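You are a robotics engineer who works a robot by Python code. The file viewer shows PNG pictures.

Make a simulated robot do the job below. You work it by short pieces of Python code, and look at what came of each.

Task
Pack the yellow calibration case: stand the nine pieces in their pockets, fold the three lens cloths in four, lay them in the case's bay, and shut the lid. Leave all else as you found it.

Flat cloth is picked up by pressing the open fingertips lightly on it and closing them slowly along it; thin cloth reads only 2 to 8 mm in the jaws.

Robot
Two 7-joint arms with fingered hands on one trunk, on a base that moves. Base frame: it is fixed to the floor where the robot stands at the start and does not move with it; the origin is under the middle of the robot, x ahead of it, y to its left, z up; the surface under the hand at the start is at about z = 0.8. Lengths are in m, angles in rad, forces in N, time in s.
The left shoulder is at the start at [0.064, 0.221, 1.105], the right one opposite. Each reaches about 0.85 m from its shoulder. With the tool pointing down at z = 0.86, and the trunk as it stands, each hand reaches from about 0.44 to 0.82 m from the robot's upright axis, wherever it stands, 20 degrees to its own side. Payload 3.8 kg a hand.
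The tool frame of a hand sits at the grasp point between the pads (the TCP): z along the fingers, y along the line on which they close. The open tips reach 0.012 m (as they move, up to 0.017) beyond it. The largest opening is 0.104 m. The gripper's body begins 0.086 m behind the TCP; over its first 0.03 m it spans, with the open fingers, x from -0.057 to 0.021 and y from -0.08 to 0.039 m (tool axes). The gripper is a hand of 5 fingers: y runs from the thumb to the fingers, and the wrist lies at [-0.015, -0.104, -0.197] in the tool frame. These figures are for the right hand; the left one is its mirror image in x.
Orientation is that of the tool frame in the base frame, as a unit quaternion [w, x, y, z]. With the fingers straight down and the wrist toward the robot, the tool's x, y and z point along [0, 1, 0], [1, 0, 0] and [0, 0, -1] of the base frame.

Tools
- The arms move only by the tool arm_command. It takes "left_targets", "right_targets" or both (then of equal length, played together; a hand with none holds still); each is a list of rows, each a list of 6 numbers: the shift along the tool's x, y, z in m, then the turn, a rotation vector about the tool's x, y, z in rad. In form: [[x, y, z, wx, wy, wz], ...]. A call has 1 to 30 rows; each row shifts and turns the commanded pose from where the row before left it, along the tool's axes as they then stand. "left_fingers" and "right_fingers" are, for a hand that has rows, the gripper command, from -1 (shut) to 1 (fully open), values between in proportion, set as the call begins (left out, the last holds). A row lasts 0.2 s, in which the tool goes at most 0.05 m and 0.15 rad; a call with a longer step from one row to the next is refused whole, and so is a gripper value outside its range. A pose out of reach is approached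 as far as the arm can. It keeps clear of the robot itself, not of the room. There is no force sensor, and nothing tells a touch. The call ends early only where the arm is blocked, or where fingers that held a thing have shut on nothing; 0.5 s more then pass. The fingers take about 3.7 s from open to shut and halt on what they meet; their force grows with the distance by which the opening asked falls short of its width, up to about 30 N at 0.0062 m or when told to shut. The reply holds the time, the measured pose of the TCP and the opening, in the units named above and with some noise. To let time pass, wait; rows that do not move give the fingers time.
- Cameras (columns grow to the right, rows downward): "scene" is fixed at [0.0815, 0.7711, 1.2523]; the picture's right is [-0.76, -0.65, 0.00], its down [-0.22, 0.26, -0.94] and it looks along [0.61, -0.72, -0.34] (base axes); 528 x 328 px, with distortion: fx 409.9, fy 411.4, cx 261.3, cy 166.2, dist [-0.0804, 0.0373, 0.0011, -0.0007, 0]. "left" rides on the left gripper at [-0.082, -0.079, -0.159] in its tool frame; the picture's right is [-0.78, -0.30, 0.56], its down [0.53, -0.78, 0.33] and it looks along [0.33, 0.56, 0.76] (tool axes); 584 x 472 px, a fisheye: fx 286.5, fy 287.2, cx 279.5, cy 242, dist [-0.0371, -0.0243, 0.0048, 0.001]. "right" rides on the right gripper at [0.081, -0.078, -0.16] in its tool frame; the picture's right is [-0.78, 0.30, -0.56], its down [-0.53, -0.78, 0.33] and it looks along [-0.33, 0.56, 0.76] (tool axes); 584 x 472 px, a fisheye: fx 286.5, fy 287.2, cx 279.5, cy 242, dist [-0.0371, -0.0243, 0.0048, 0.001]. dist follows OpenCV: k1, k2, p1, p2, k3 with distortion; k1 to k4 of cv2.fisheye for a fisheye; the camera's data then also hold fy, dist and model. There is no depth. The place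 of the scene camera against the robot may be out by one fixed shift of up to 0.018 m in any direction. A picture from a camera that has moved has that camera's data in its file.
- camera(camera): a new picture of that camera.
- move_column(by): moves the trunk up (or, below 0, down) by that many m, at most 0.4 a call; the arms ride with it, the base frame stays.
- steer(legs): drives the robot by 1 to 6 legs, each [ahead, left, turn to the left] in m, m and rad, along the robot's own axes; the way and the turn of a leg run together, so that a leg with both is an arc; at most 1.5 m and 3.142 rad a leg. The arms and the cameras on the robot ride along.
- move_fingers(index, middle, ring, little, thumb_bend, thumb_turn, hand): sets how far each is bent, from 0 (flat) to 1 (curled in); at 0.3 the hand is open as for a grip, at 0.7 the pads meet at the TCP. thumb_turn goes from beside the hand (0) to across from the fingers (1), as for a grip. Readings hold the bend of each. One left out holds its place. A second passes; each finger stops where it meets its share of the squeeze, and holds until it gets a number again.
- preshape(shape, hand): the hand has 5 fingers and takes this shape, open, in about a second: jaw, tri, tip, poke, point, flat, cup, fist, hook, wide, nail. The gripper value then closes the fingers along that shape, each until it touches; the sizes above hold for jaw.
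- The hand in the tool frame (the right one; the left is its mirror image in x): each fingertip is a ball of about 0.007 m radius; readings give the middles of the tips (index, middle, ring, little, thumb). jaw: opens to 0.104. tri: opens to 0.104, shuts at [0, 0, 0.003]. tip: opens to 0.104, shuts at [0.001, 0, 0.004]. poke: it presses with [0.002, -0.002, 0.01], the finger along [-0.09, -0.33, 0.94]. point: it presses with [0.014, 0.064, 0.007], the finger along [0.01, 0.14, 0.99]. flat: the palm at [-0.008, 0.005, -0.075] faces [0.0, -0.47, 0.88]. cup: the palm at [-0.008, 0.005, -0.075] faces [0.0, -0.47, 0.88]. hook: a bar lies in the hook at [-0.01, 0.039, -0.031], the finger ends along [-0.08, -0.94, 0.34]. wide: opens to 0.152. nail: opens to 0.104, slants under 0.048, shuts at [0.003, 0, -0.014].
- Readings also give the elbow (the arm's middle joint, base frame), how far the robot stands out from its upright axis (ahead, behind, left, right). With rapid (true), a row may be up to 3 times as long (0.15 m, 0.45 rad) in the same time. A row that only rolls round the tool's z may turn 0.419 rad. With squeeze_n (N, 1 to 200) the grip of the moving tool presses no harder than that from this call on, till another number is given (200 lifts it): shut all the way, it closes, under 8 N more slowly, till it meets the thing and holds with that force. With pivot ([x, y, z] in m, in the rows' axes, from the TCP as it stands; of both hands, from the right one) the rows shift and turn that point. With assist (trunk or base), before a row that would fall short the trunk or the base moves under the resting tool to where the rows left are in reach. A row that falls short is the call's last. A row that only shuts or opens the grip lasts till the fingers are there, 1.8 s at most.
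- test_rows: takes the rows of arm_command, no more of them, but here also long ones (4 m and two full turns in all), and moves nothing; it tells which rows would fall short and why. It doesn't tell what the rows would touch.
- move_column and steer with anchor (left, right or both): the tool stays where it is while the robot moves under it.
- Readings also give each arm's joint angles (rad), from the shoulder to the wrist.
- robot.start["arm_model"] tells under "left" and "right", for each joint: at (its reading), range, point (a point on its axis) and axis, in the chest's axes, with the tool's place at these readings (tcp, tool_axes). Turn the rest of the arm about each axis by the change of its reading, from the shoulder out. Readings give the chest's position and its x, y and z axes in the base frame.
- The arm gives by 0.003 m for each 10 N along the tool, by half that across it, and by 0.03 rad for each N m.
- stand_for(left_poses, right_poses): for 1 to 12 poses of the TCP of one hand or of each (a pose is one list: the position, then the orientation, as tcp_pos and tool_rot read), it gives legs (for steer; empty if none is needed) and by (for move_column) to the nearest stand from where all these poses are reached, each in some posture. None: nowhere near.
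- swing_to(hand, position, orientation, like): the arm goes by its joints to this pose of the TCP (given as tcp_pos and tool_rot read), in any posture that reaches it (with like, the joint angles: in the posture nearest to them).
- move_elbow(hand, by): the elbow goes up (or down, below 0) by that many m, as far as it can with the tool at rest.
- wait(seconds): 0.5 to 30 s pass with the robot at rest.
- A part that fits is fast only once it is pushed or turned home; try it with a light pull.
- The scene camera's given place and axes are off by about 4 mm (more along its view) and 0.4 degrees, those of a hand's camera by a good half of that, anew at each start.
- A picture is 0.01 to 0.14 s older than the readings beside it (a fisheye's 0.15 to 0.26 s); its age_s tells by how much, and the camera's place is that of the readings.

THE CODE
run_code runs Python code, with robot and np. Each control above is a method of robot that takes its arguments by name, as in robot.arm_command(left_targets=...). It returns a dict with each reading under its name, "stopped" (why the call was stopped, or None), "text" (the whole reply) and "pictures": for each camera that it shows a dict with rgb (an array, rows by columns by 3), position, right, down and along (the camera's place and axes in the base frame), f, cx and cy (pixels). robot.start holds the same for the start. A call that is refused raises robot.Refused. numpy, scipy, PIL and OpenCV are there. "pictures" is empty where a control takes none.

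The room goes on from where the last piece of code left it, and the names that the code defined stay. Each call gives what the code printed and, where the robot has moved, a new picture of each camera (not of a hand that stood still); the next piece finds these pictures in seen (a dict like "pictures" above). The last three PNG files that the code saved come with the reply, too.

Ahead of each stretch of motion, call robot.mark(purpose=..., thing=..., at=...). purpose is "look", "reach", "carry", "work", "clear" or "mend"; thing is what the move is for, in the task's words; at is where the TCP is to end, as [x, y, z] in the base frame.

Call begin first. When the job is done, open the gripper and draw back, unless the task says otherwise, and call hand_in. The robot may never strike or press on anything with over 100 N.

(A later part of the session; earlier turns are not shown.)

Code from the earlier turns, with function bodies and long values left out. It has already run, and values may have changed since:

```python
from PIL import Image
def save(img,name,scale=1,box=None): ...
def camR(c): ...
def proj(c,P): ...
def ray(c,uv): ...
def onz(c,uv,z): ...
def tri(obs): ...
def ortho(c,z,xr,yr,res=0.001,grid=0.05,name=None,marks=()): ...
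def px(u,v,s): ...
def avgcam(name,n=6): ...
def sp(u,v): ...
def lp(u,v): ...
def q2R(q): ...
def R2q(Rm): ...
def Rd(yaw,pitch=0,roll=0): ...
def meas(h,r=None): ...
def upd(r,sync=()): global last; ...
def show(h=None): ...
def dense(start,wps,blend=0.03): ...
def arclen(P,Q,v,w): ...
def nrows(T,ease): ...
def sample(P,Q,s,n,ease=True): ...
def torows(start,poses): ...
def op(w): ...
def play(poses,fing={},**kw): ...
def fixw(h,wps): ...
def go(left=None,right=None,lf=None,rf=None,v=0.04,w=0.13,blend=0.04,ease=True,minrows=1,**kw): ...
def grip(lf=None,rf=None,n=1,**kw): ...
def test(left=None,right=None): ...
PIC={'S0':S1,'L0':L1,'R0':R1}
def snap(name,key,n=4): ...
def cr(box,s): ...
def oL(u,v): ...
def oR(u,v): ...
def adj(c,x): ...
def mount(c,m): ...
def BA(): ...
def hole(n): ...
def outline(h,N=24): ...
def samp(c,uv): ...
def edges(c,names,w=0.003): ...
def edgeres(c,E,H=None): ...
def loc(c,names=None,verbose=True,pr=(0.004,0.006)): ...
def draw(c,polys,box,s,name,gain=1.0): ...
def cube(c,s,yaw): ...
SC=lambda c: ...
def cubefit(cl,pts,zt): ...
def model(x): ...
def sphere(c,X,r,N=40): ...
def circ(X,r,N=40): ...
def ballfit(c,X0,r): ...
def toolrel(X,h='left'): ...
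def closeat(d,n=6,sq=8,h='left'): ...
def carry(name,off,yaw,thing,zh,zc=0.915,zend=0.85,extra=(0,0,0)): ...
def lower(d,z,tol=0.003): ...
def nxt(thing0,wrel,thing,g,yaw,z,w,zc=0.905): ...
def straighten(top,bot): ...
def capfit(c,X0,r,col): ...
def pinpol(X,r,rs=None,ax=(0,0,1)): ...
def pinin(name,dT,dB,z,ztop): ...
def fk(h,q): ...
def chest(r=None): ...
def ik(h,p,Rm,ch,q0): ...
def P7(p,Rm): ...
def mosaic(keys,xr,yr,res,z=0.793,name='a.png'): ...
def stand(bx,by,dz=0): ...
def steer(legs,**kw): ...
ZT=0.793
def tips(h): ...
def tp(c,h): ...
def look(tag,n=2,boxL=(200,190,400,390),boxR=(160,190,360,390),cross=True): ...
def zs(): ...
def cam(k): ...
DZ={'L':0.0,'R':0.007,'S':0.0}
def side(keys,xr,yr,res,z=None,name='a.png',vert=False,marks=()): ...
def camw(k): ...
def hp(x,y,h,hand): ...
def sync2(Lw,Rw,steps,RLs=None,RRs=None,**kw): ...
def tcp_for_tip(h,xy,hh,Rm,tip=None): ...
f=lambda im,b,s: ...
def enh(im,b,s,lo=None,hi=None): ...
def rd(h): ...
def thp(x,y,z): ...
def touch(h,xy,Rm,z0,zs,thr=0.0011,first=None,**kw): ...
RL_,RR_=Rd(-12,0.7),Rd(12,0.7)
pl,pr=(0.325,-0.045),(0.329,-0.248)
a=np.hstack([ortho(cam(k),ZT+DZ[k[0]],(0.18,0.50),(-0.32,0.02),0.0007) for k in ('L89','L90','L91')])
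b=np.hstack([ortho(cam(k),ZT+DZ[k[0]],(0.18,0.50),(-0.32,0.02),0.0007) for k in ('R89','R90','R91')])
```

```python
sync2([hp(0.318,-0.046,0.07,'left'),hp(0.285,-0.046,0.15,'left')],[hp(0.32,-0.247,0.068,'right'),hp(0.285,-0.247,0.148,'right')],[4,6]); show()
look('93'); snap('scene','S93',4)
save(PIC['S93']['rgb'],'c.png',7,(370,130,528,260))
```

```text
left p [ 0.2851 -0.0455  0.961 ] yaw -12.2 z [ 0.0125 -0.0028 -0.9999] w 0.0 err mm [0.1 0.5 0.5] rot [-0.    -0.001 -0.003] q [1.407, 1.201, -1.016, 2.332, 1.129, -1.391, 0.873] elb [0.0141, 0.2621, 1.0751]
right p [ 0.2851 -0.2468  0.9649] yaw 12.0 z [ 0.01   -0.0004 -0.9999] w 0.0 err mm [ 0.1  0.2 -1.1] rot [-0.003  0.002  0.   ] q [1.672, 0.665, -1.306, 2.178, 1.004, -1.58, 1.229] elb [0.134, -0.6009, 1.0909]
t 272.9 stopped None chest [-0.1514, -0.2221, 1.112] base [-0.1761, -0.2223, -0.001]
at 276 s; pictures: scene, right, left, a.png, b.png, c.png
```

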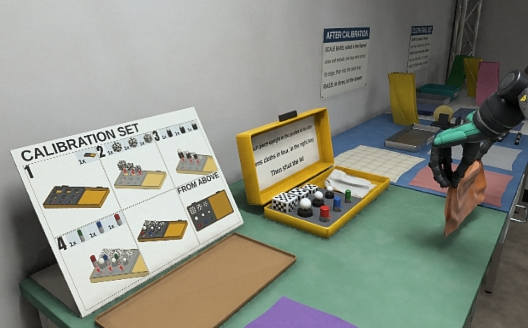

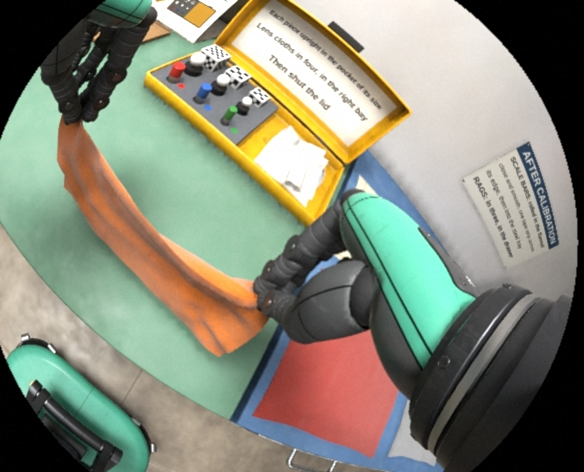

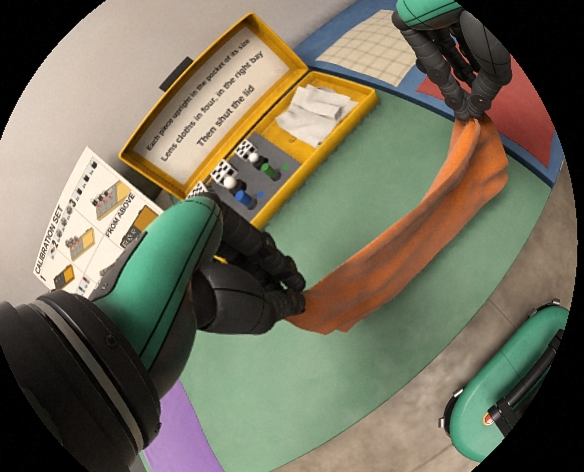

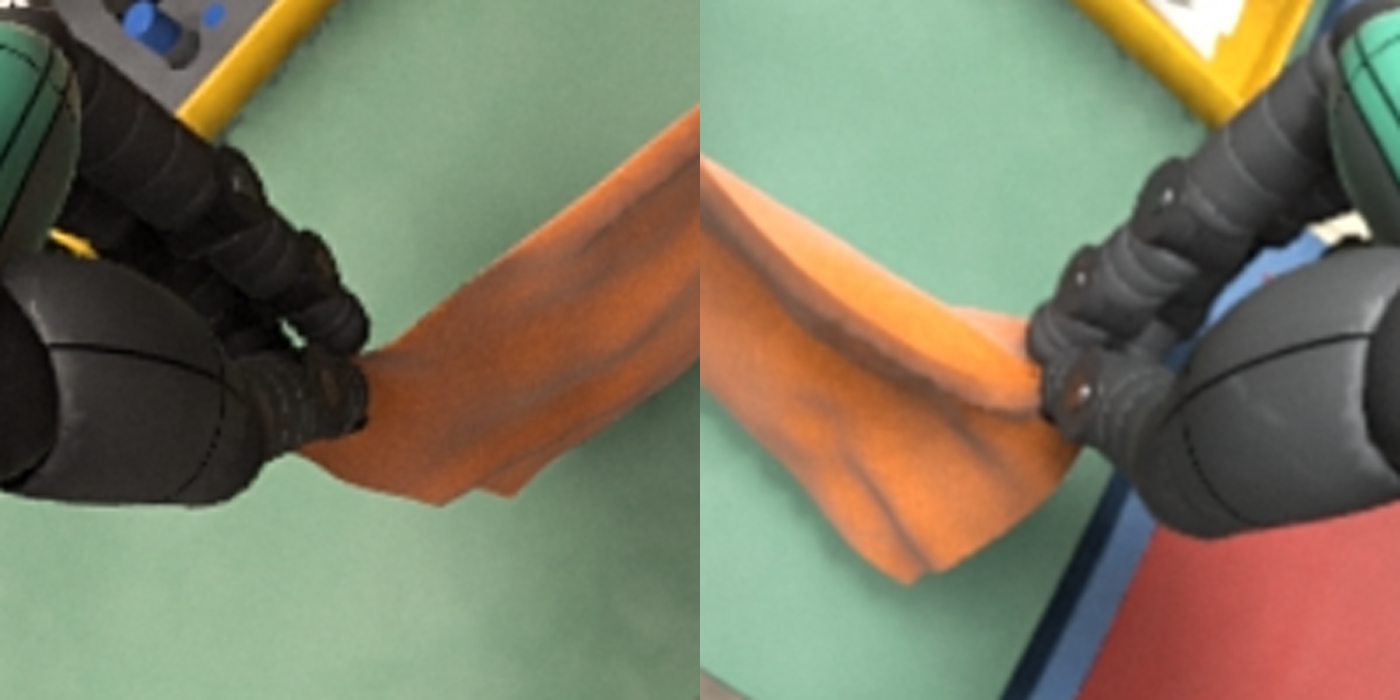

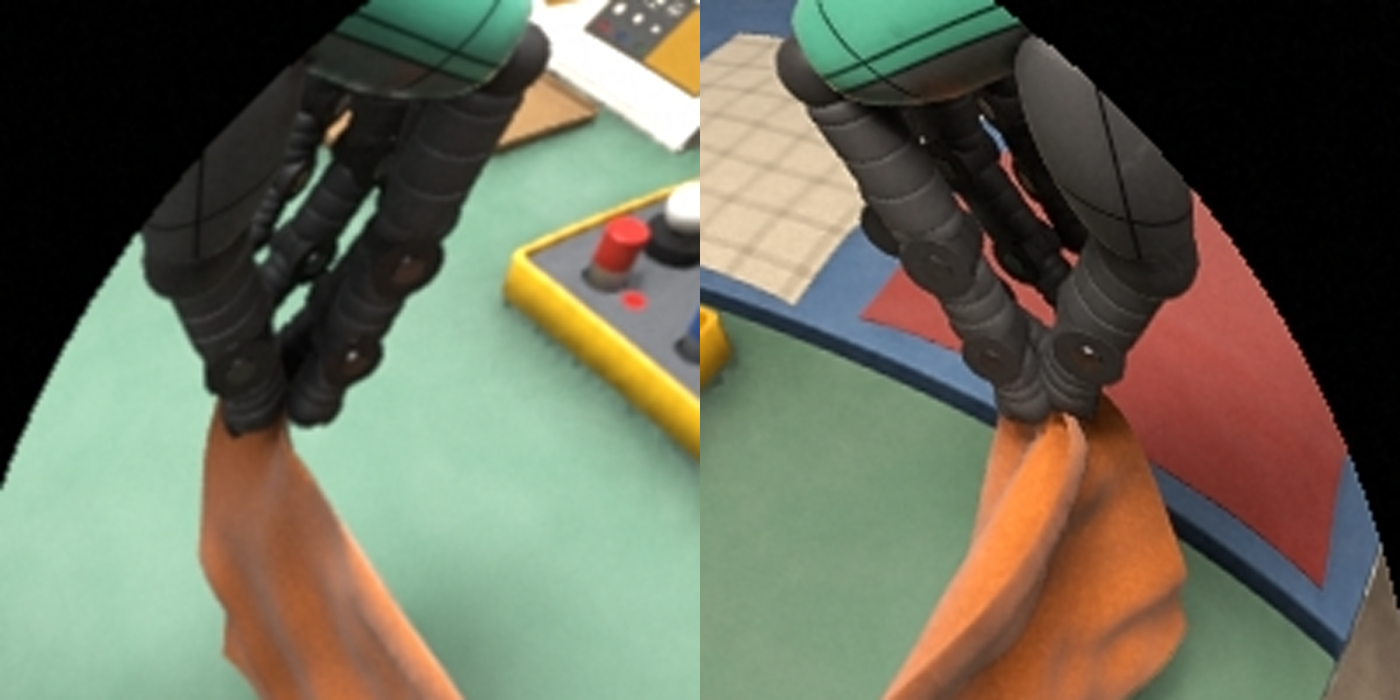

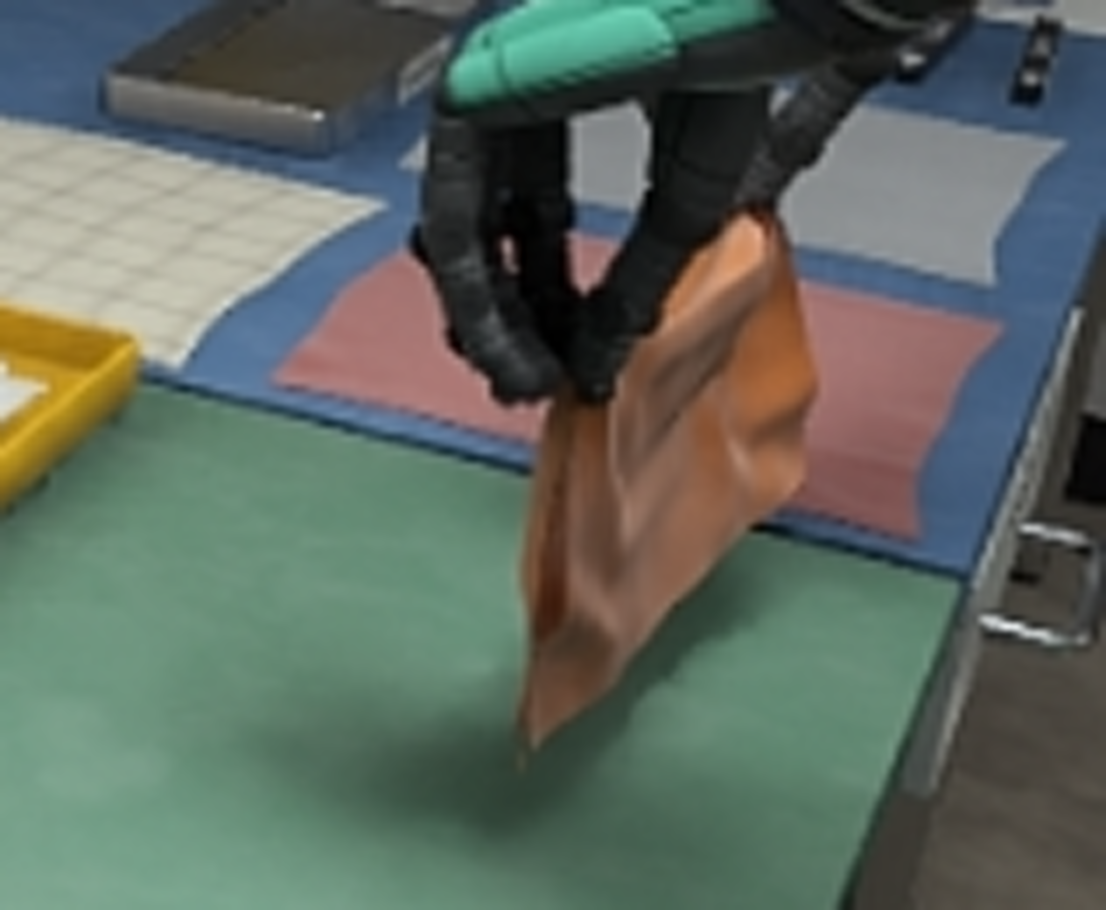

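```python
print(tri([(cam('S93'),(444.3,239.7)),(camw('L93'),(346.3,331.4))]), tri([(cam('S93'),(446.5,237)),(camw('L93'),(325.7,334.3))]))
robot.mark(purpose='work',thing='orange lens cloth',at=[0.28,-0.147,0.822])
prof=[(0.40,0.15),(0.455,0.14),(0.455,0.125),(0.385,0.092),(0.315,0.028),(0.282,0.009)]
sync2([hp(x,-0.044,h,'left') for x,h in prof],[hp(x,-0.249,h-0.002,'right') for x,h in prof],[5,4,2,5,6,4]); show()
look('94'); snap('scene','S94',4)
side(['L94','R94'],(0.22,0.46),(-0.32,0.02),0.0005,name='c.png')
```

```text
(array([ 0.2743, -0.0308,  0.8282]), [0.6, 1.0]) (array([ 0.2739, -0.0165,  0.8455]), [4.2, 7.3])
left p [ 0.2823 -0.0429  0.8202] yaw -12.3 z [ 0.0141 -0.0015 -0.9999] w 0.0 err mm [0.3 1.1 0.7] rot [ 0.001 -0.002 -0.006] q [1.138, 1.23, -1.223, 2.311, 0.724, -1.11, 0.979] elb [-0.0049, 0.265, 1.041]
right p [ 0.2817 -0.2495  0.8243] yaw 11.9 z [ 0.011   0.004  -0.9999] w 0.0 err mm [-0.3 -0.5 -0.7] rot [ 0.001  0.001 -0.001] q [1.415, 0.702, -1.508, 2.171, 0.634, -1.388, 1.306] elb [0.116, -0.6089, 1.0251]
t 282.1 stopped None chest [-0.1515, -0.2221, 1.112] base [-0.1761, -0.2223, -0.001]
at 282 s; pictures: scene, right, left, a.png, b.png, c.png
```

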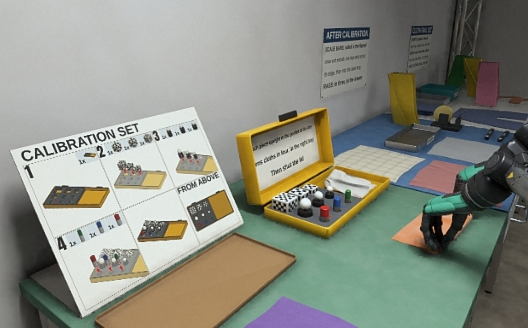

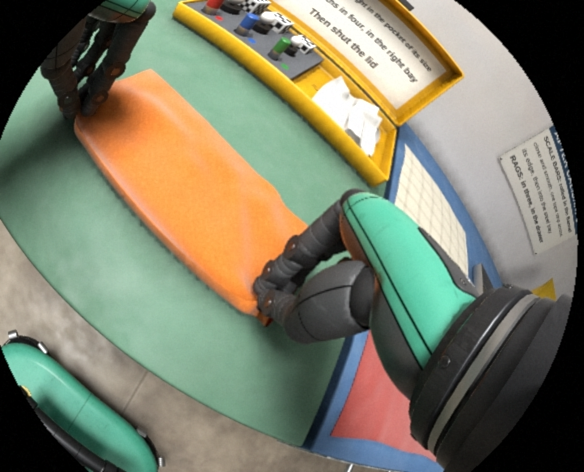

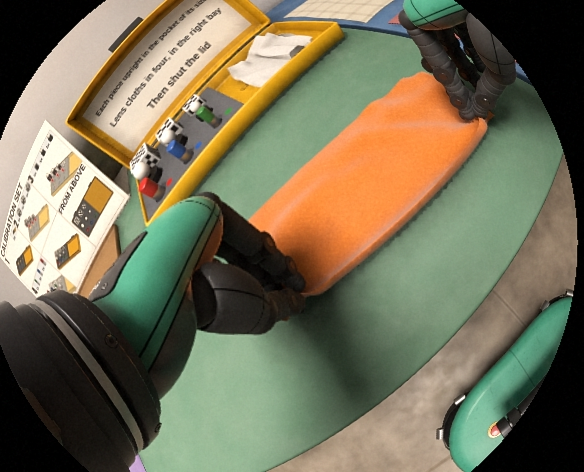

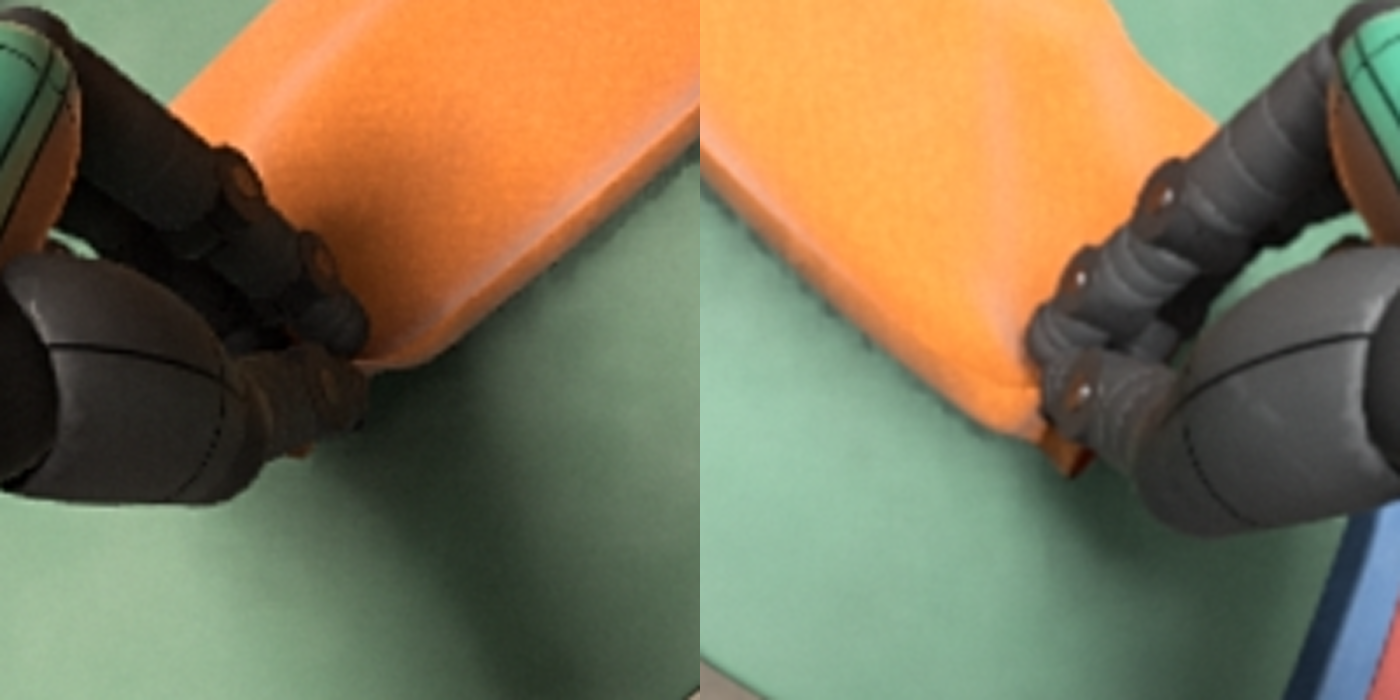

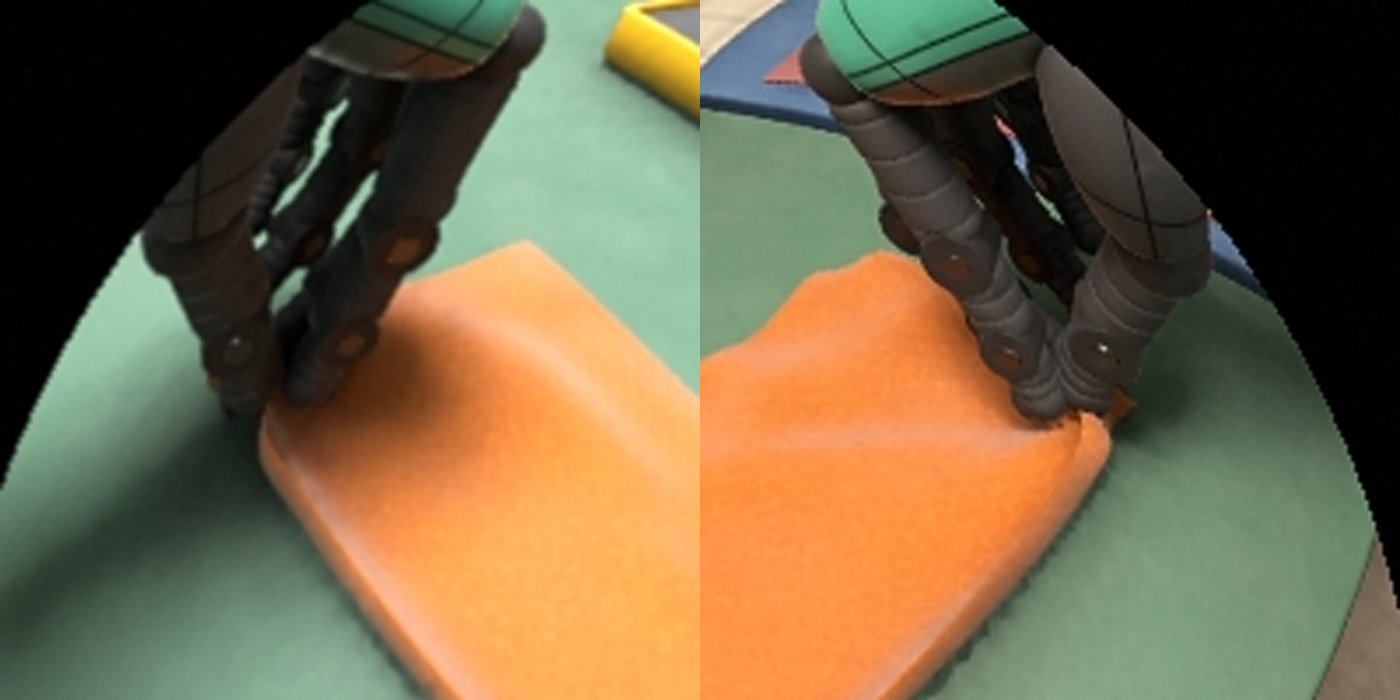

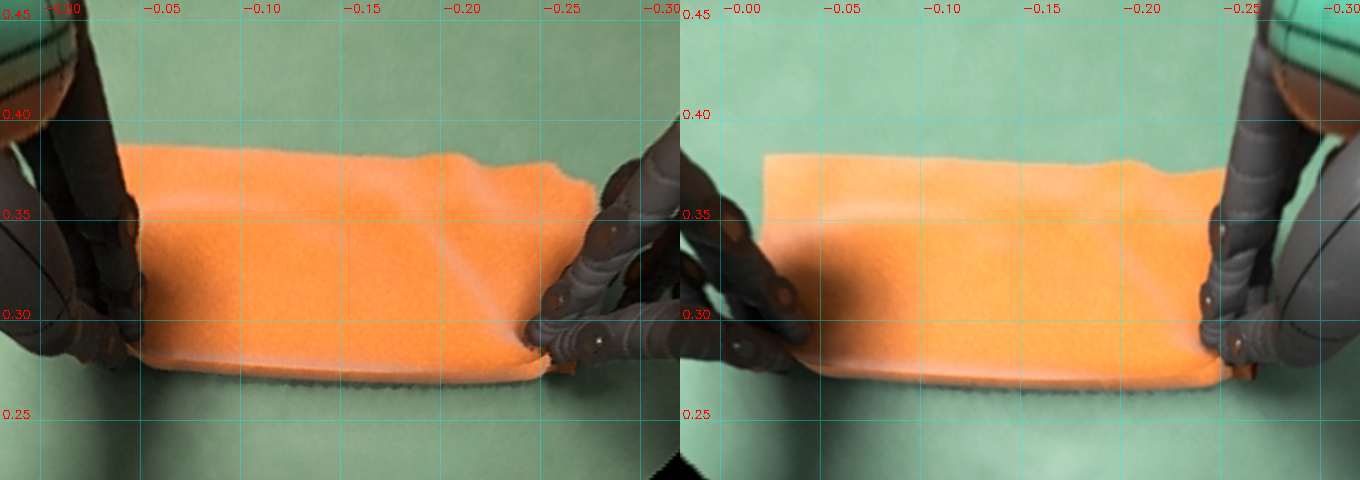

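```python
robot.mark(purpose='clear',thing='orange lens cloth',at=[0.30,-0.22,0.87])
sync2([hp(0.274,-0.044,0.011,'left')],[hp(0.274,-0.249,0.010,'right')],[5],lf=op(0.03),rf=op(0.03))
robot.mark(purpose='reach',thing='orange lens cloth',at=[0.322,-0.146,0.816])
go(left=[(hp(0.272,-0.042,0.04,'left'),RL_),(hp(0.30,0.06,0.085,'left'),Rd(-20))],right=[(hp(0.272,-0.249,0.04,'right'),Rd(14,0.7)),(hp(0.30,-0.19,0.06,'right'),Rd(60,0.5)),(hp(0.321,-0.146,0.045,'right'),Rd(88,0.4))],v=0.03,blend=0.02,lf=op(0.042),rf=op(0.042))
show()
snap('left','L95',3); snap('right','R95',3); snap('scene','S95',3)
side(['L95','R95'],(0.22,0.46),(-0.32,0.02),0.0005,name='a.png',marks=list(tips('right')))
Image.fromarray(np.hstack([enh(PIC['S95']['rgb'],(380,190,500,270),8),enh(PIC['R95']['rgb'],(150,280,310,440),4)])).save('b.png')
```

```text
left p [0.3    0.0614 0.8949] yaw -20.0 z [-0.0033 -0.0023 -1.    ] w 0.0418 err mm [ 0.   1.4 -0.6] rot [-0.002  0.003  0.001] q [1.227, 1.52, -1.065, 2.185, 1.311, -0.953, 0.384] elb [-0.07, 0.2891, 1.096]
right p [ 0.3213 -0.1468  0.8621] yaw 87.9 z [-0.0018  0.012  -0.9999] w 0.042 err mm [ 0.3 -0.8 -0.9] rot [ 0.005  0.002 -0.001] q [1.522, 0.414, -1.4, 1.546, 1.649, -1.044, -0.499] elb [0.16, -0.5341, 1.043]
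t 286.5 stopped None chest [-0.1512, -0.2222, 1.1118] base [-0.1761, -0.2223, -0.001]
at 287 s; pictures: scene, right, left, a.png, b.png
```

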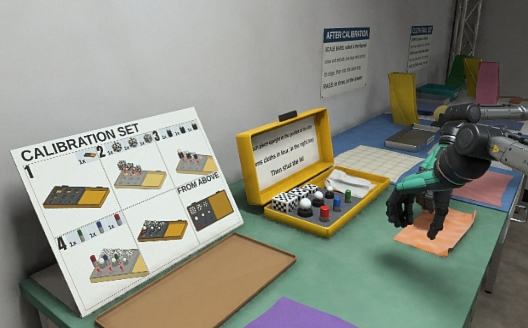

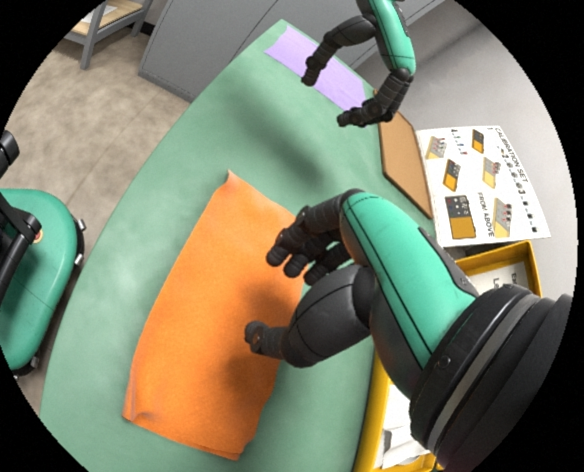

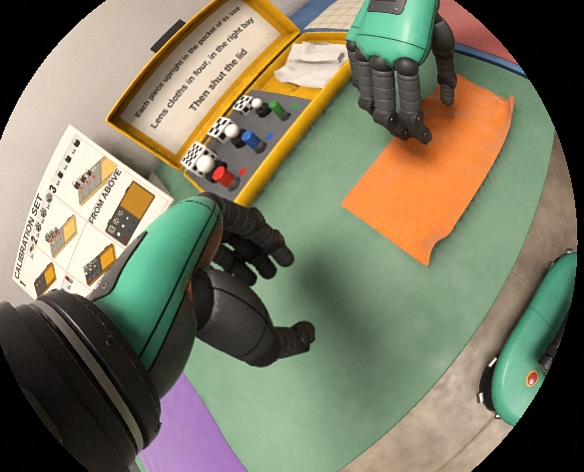

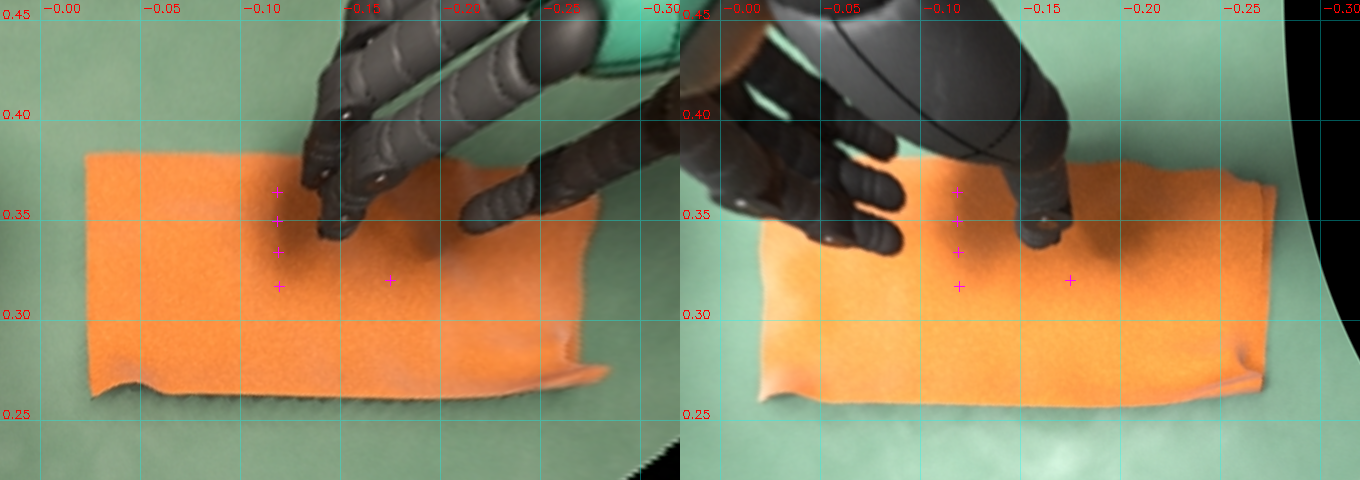

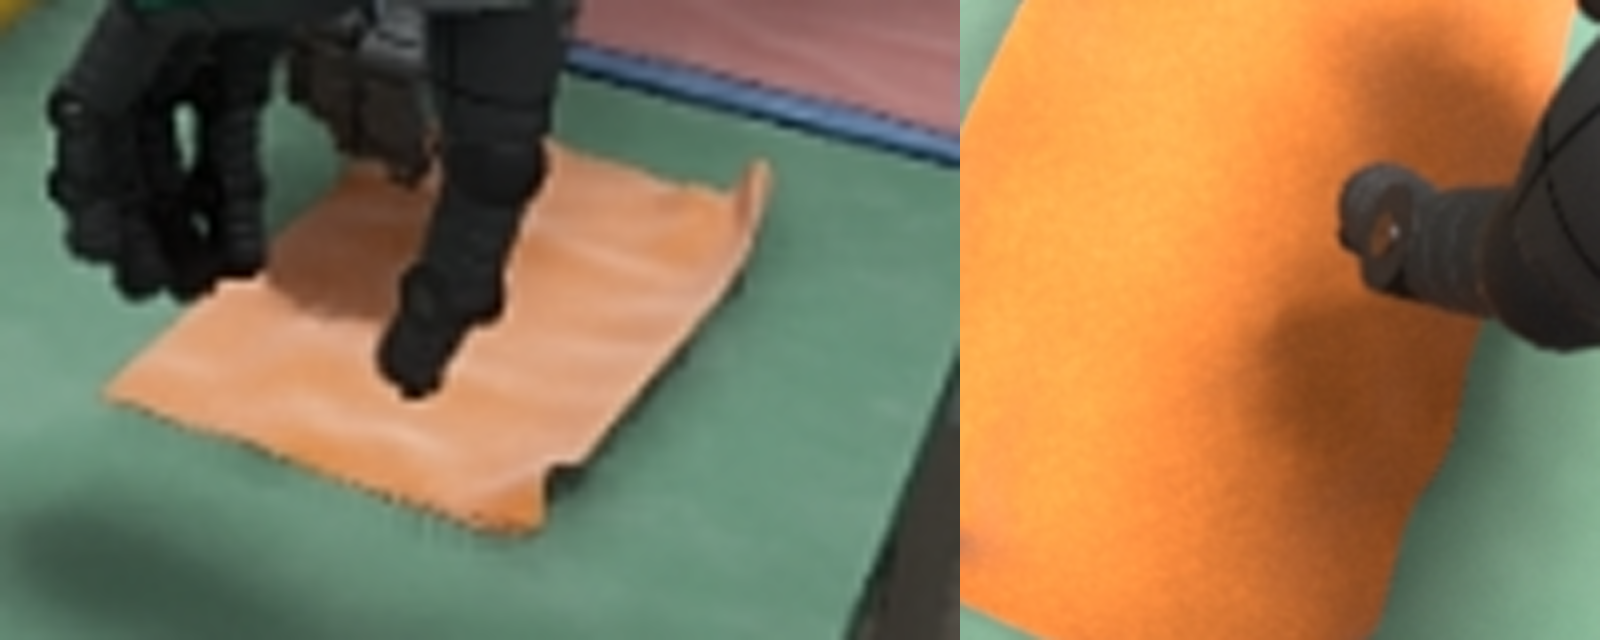

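```python
Rm=Rd(89,0.4); pc=(0.316,-0.147)
print(touch('right',pc,Rm,0.823,(0.8175,0.816,0.8148,0.8136,0.8124),thr=0.0013))
robot.mark(purpose='work',thing='orange lens cloth',at=[0.316,-0.147,0.975])
grip(rf=-1,n=2); rd('right')
snap('left','L96',2); snap('right','R96',2)
Image.fromarray(np.hstack([enh(PIC['L96']['rgb'],(330,60,550,280),700/220),enh(PIC['R96']['rgb'],(130,150,430,450),700/300)])).save('a.png')
```

```text
cmd 0.8230 z 0.8215 dz -1.5 rot [-1.  4.  5.] w 0.042 tipy [ 0.0273  0.0281  0.0291 -0.0285] tipz [0.0046 0.0042 0.     0.0036]
cmd 0.8175 z 0.8170 dz -0.5 rot [-3.  4.  7.] w 0.0422 tipy [ 0.0273  0.0281  0.0291 -0.0285] tipz [0.0046 0.0042 0.     0.0036]
cmd 0.8160 z 0.8168 dz 0.8 rot [-3.  4.  7.] w 0.0425 tipy [ 0.0273  0.0281  0.0291 -0.0285] tipz [0.0046 0.0042 0.     0.0036]
True
cmd 0.8160 z 0.8175 dz 1.5 rot [-3.  2.  5.] w 0.0 tipy [ 0.0034  0.0025 -0.0008 -0.012 ] tipz [0.004  0.0038 0.0003 0.0036]
at 292 s; pictures: scene, right, a.png
```

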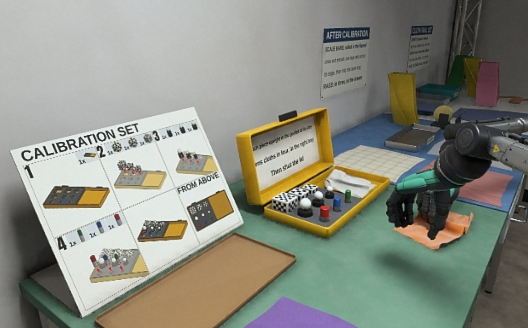

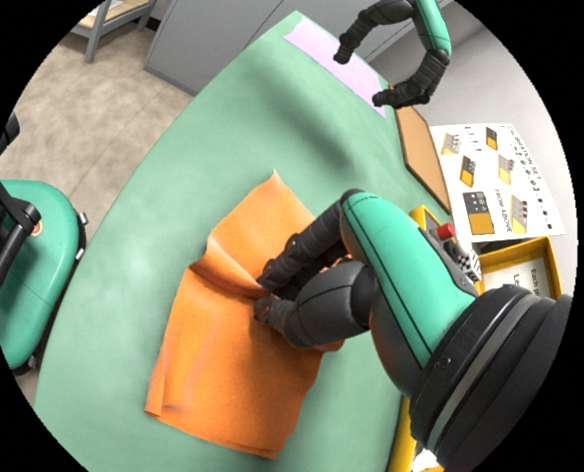

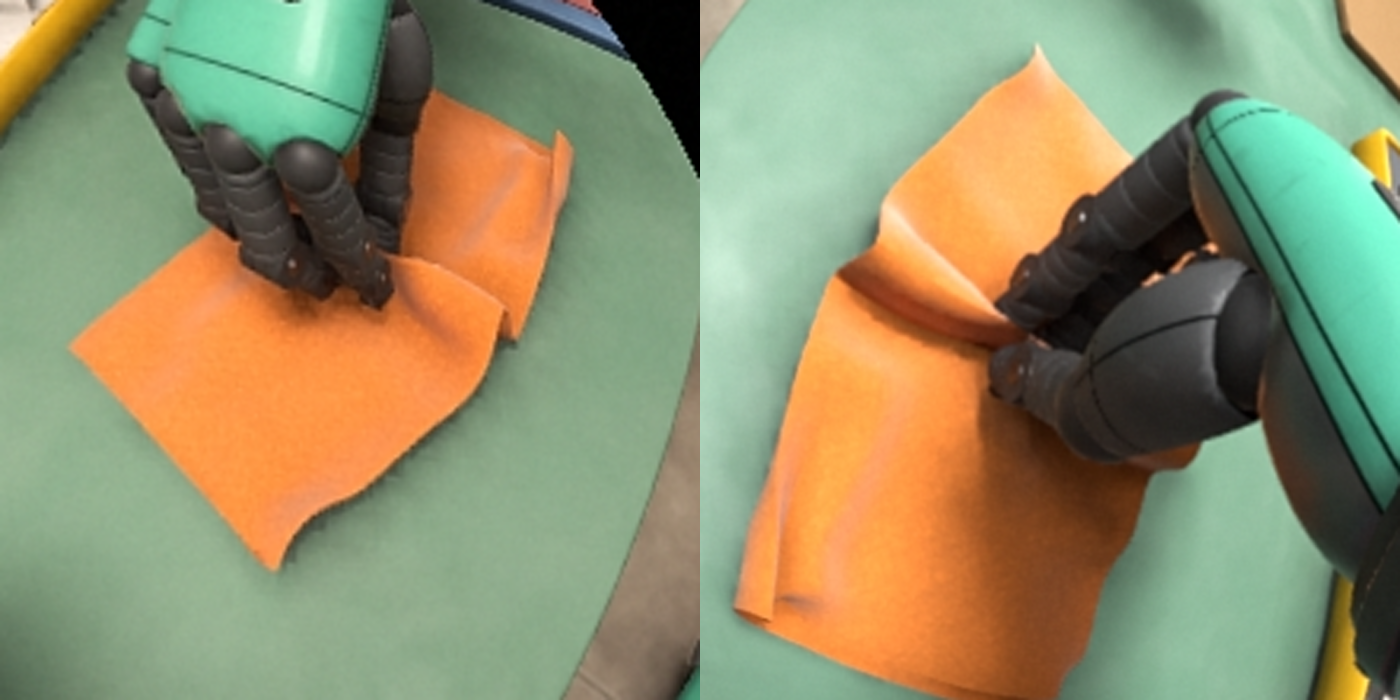

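```python
sync2(None,[[*pc,0.862]],[4]); rd('right')
snap('left','L97',2); snap('right','R97',2)
Image.fromarray(np.hstack([enh(PIC['L97']['rgb'],(330,40,550,260),700/220),enh(PIC['R97']['rgb'],(130,150,430,450),700/300)])).save('a.png')
```

```text
cmd 0.8620 z 0.8615 dz -0.5 rot [-1.  4.  5.] w 0.0 tipy [ 0.0034  0.0025 -0.0008 -0.0108] tipz [0.004  0.0038 0.0003 0.0033]
at 293 s; pictures: scene, right, a.png
```

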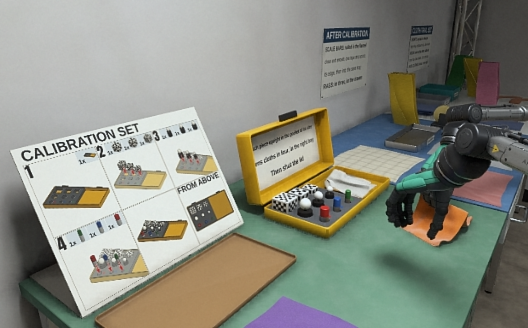

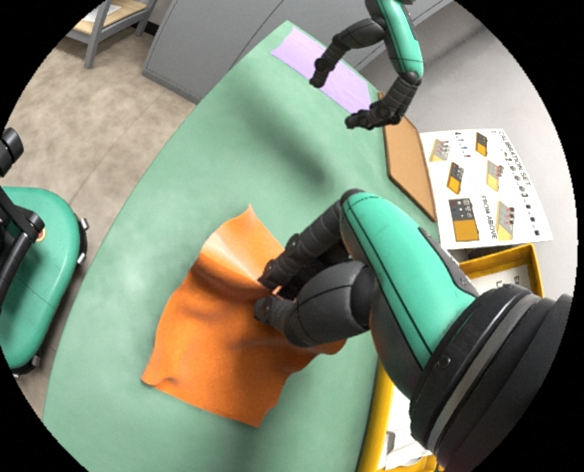

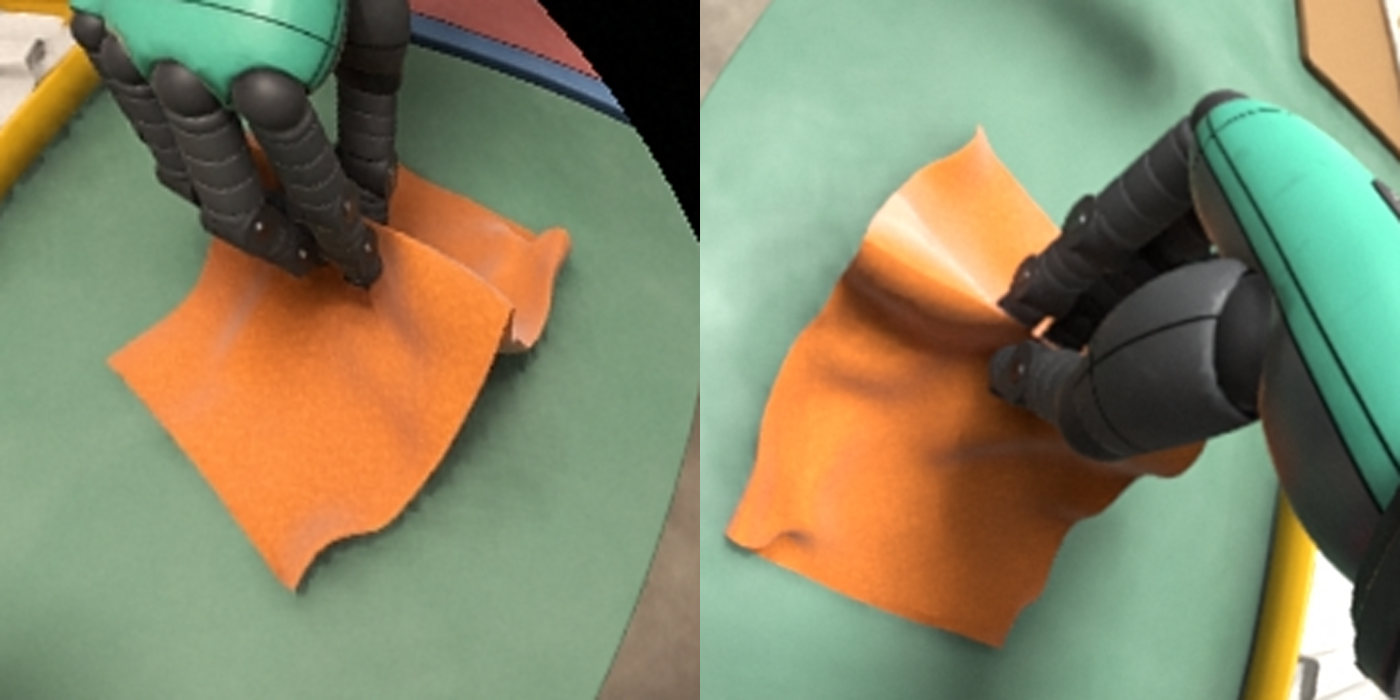

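```python
go(right=[([*pc,0.955],Rm),([0.34,-0.16,0.975],Rd(75)),([0.42,-0.205,0.975],Rd(30))],v=0.02,w=0.12,blend=0.02); rd('right')
snap('left','L98',2); snap('right','R98',2); snap('scene','S98',3)
Image.fromarray(np.hstack([enh(PIC['L98']['rgb'],(340,0,500,160),700/160),enh(PIC['R98']['rgb'],(150,220,350,420),3.5)])).save('a.png')
save(PIC['S98']['rgb'],'b.png',7,(350,110,470,230))
```

```text
cmd 0.9750 z 0.9738 dz -1.2 rot [ 2.  3. -2.] w 0.0 tipy [ 0.0037  0.0029 -0.0008 -0.0106] tipz [0.0035 0.0044 0.0003 0.003 ]
at 297 s; pictures: scene, right, a.png, b.png
```

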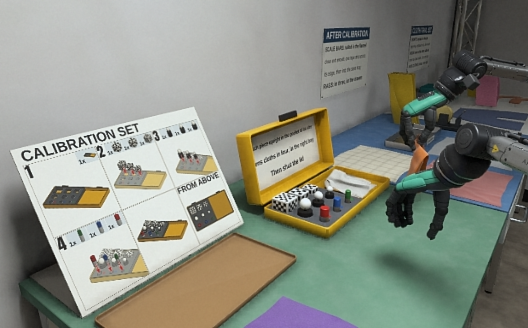

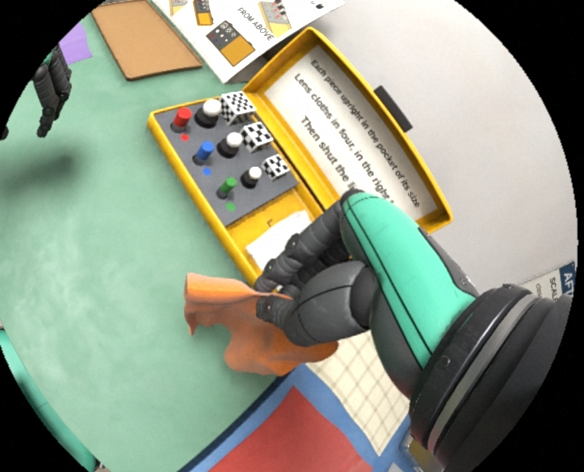

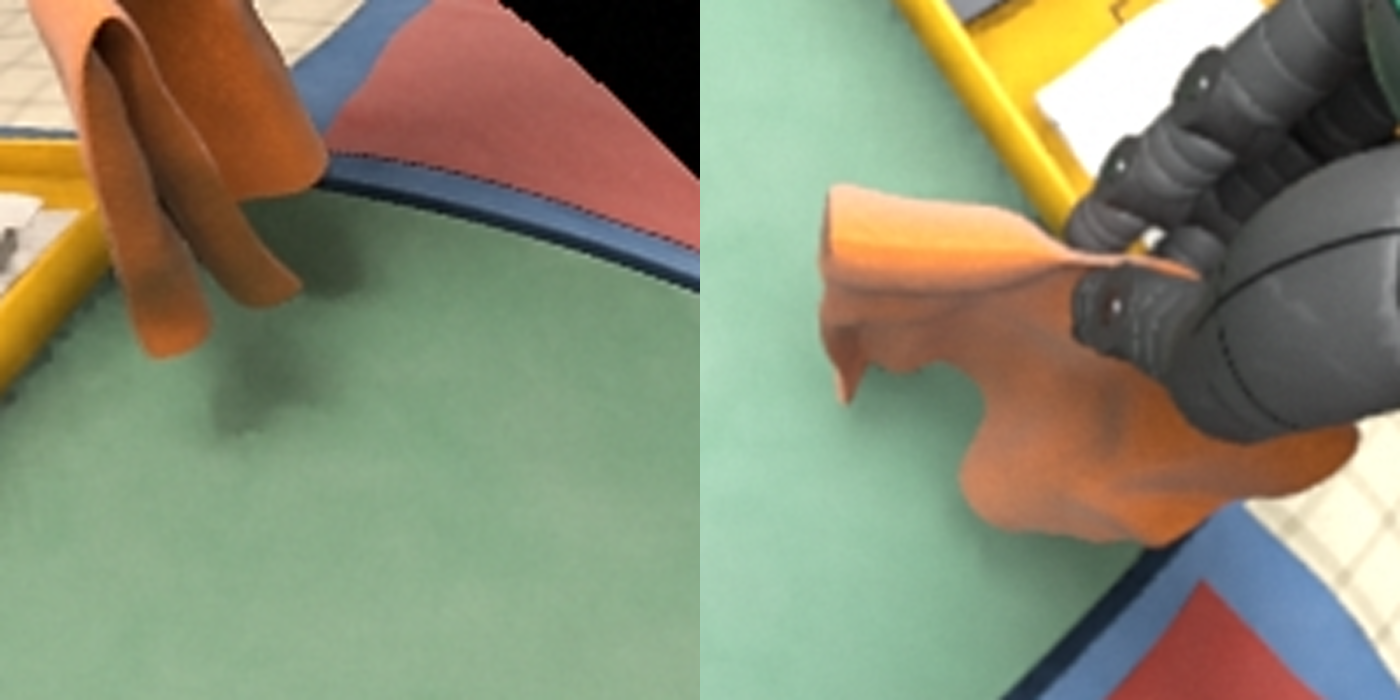

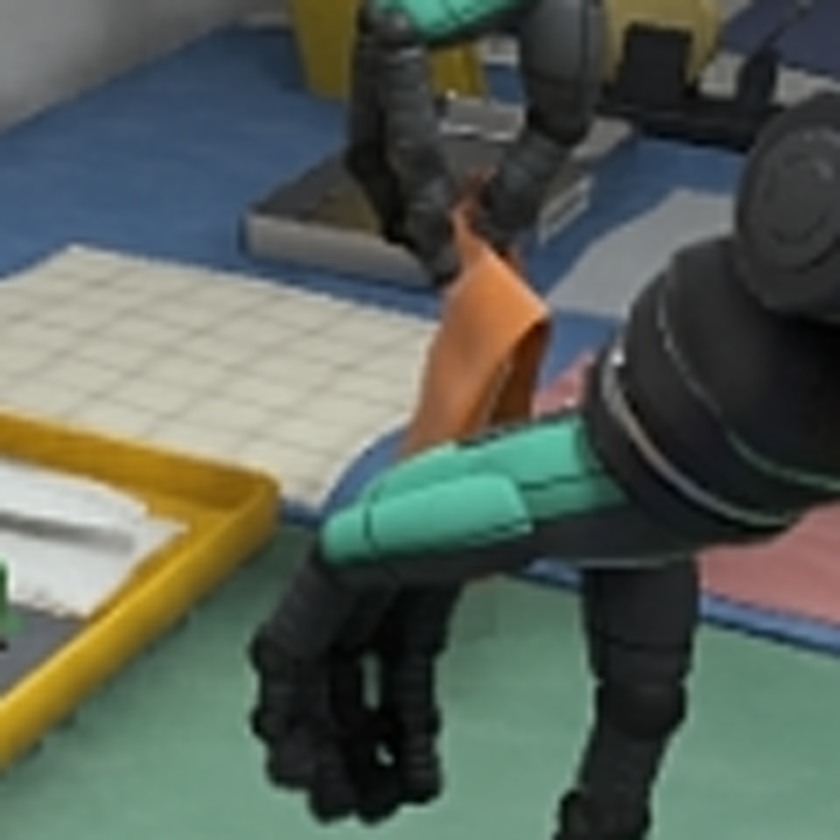

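```python
robot.mark(purpose='carry',thing='orange lens cloth',at=[0.643,-0.203,0.85])
steer([[0.086,0.12,0.0]],anchor='right'); show()
path=[([0.45,-0.212,0.962],Rd(12)),([0.482,-0.214,0.936],Rd(4)),([0.55,-0.209,0.917],Rd(4)),([0.605,-0.205,0.888],Rd(4)),([0.640,-0.203,0.852],Rd(4))]
print(test(right=path)['text'][:100])
go(right=path,v=0.018,w=0.12,blend=0.03)
show('right')
snap('left','L99',3); snap('right','R99',3);snap('scene','S99',3)
Image.fromarray(np.hstack([enh(PIC['S99']['rgb'],(300,130,400,230),8),enh(PIC['R99']['rgb'],(120,200,400,472),800/272)[:800]])).save('a.png')
```

```text
None [-0.0877, -0.1012, -0.002]
left p [0.3865 0.181  0.8953] yaw -20.0 z [-0.0033 -0.0023 -1.    ] w 0.0418 err mm [0. 0. 0.] rot [0. 0. 0.] q [1.227, 1.518, -1.065, 2.185, 1.311, -0.955, 0.384] elb [0.0169, 0.409, 1.0962]
right p [ 0.4204 -0.2059  0.9738] yaw 30.2 z [-0.0035  0.002  -1.    ] w 0.0 err mm [0. 0. 0.] rot [0. 0. 0.] q [1.798, 0.96, -1.41, 2.047, 1.323, -1.187, 0.613] elb [0.1639, -0.546, 1.116]
t 300.9 stopped None chest [-0.0657, -0.1024, 1.1119] base [-0.0877, -0.1012, -0.002]
every row is in reach
right fingertips at the last pose, as now bent (base frame): [[0.644, -0.197, 
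right p [ 0.6408 -0.203   0.8521] yaw 4.0 z [-0.0028 -0.0001 -1.    ] w 0.0 err mm [0.8 0.  0.1] rot [-0.     0.003 -0.   ] q [1.635, 0.347, -1.513, 0.979, 1.07, -0.988, 0.691] elb [0.256, -0.3949, 1.071]
t 304.9 stopped None chest [-0.0653, -0.1019, 1.112] base [-0.0877, -0.1013, -0.002]
at 305 s; pictures: scene, right, left, a.png
```

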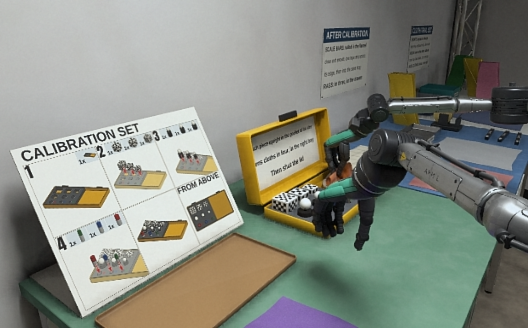

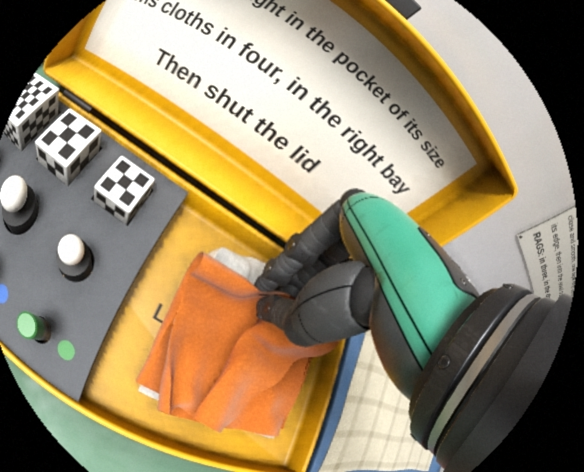

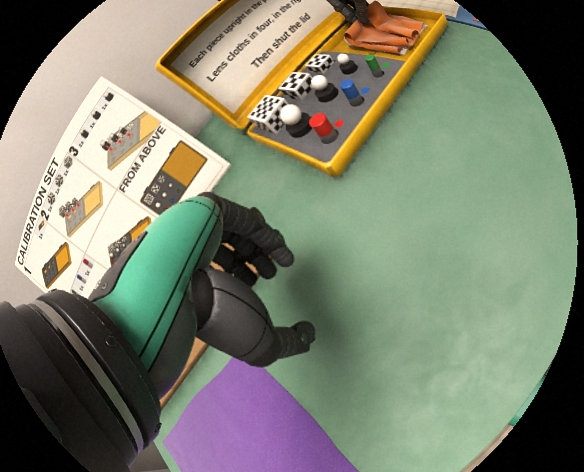

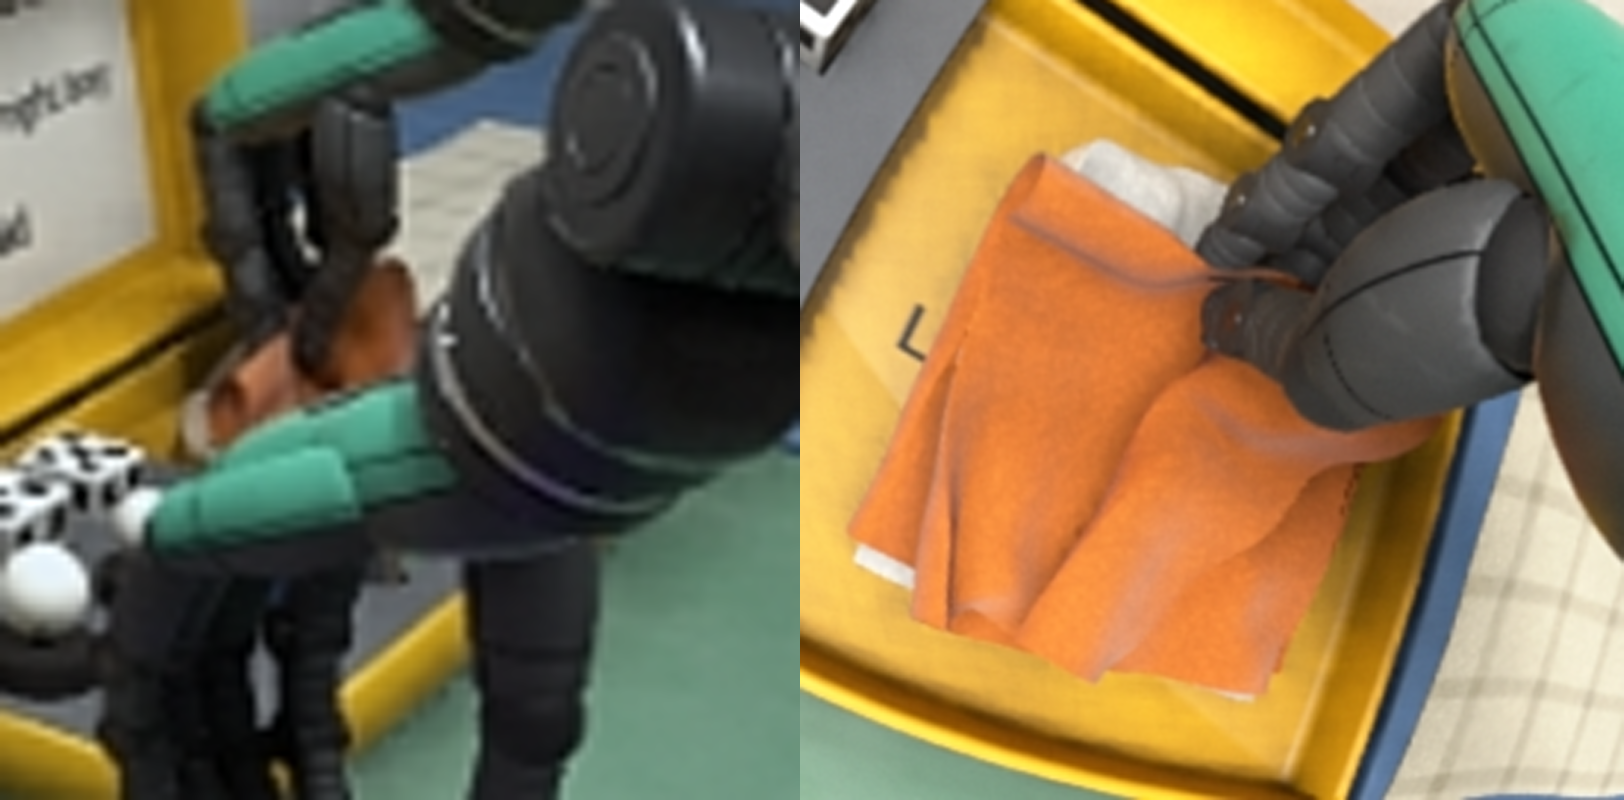

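```python
robot.mark(purpose='clear',thing='orange lens cloth',at=[0.665,-0.20,0.89])
sync2(None,[[0.648,-0.203,0.850],[0.660,-0.202,0.854],[0.666,-0.202,0.868]],[3,3,2],rf=op(0.022))
robot.mark(purpose='work',thing='orange lens cloth',at=[0.562,-0.205,0.835])
go(right=[([0.66,-0.203,0.89],Rd(6)),([0.60,-0.205,0.895],Rd(45)),([0.562,-0.205,0.885],Rd(94))],v=0.03,w=0.14,blend=0.015)
show('right')
snap('left','L100',3); snap('right','R100',3);snap('scene','S100',2)
ims=[ortho(cam(k),0.818+DZ[k[0]],(0.49,0.72),(-0.31,-0.09),0.0003,marks=list(tips('right'))) for k in ('L100','R100')]
Image.fromarray(np.hstack(ims)).save('a.png')
Image.fromarray(np.hstack([enh(PIC['L100']['rgb'],(335,0,435,80),8),enh(PIC['R100']['rgb'],(190,240,390,400),4)])).save('b.png')
```

```text
right p [ 0.5623 -0.2041  0.8842] yaw 94.1 z [ 0.0038  0.0061 -1.    ] w 0.0236 err mm [ 0.3  0.9 -0.8] rot [ 0.006 -0.004  0.002] q [1.607, 0.258, -1.176, 0.579, 1.827, -1.496, -1.37] elb [0.261, -0.372, 1.072]
t 310.0 stopped None chest [-0.0652, -0.1021, 1.112] base [-0.0877, -0.1013, -0.002]
at 310 s; pictures: scene, right, a.png, b.png
```

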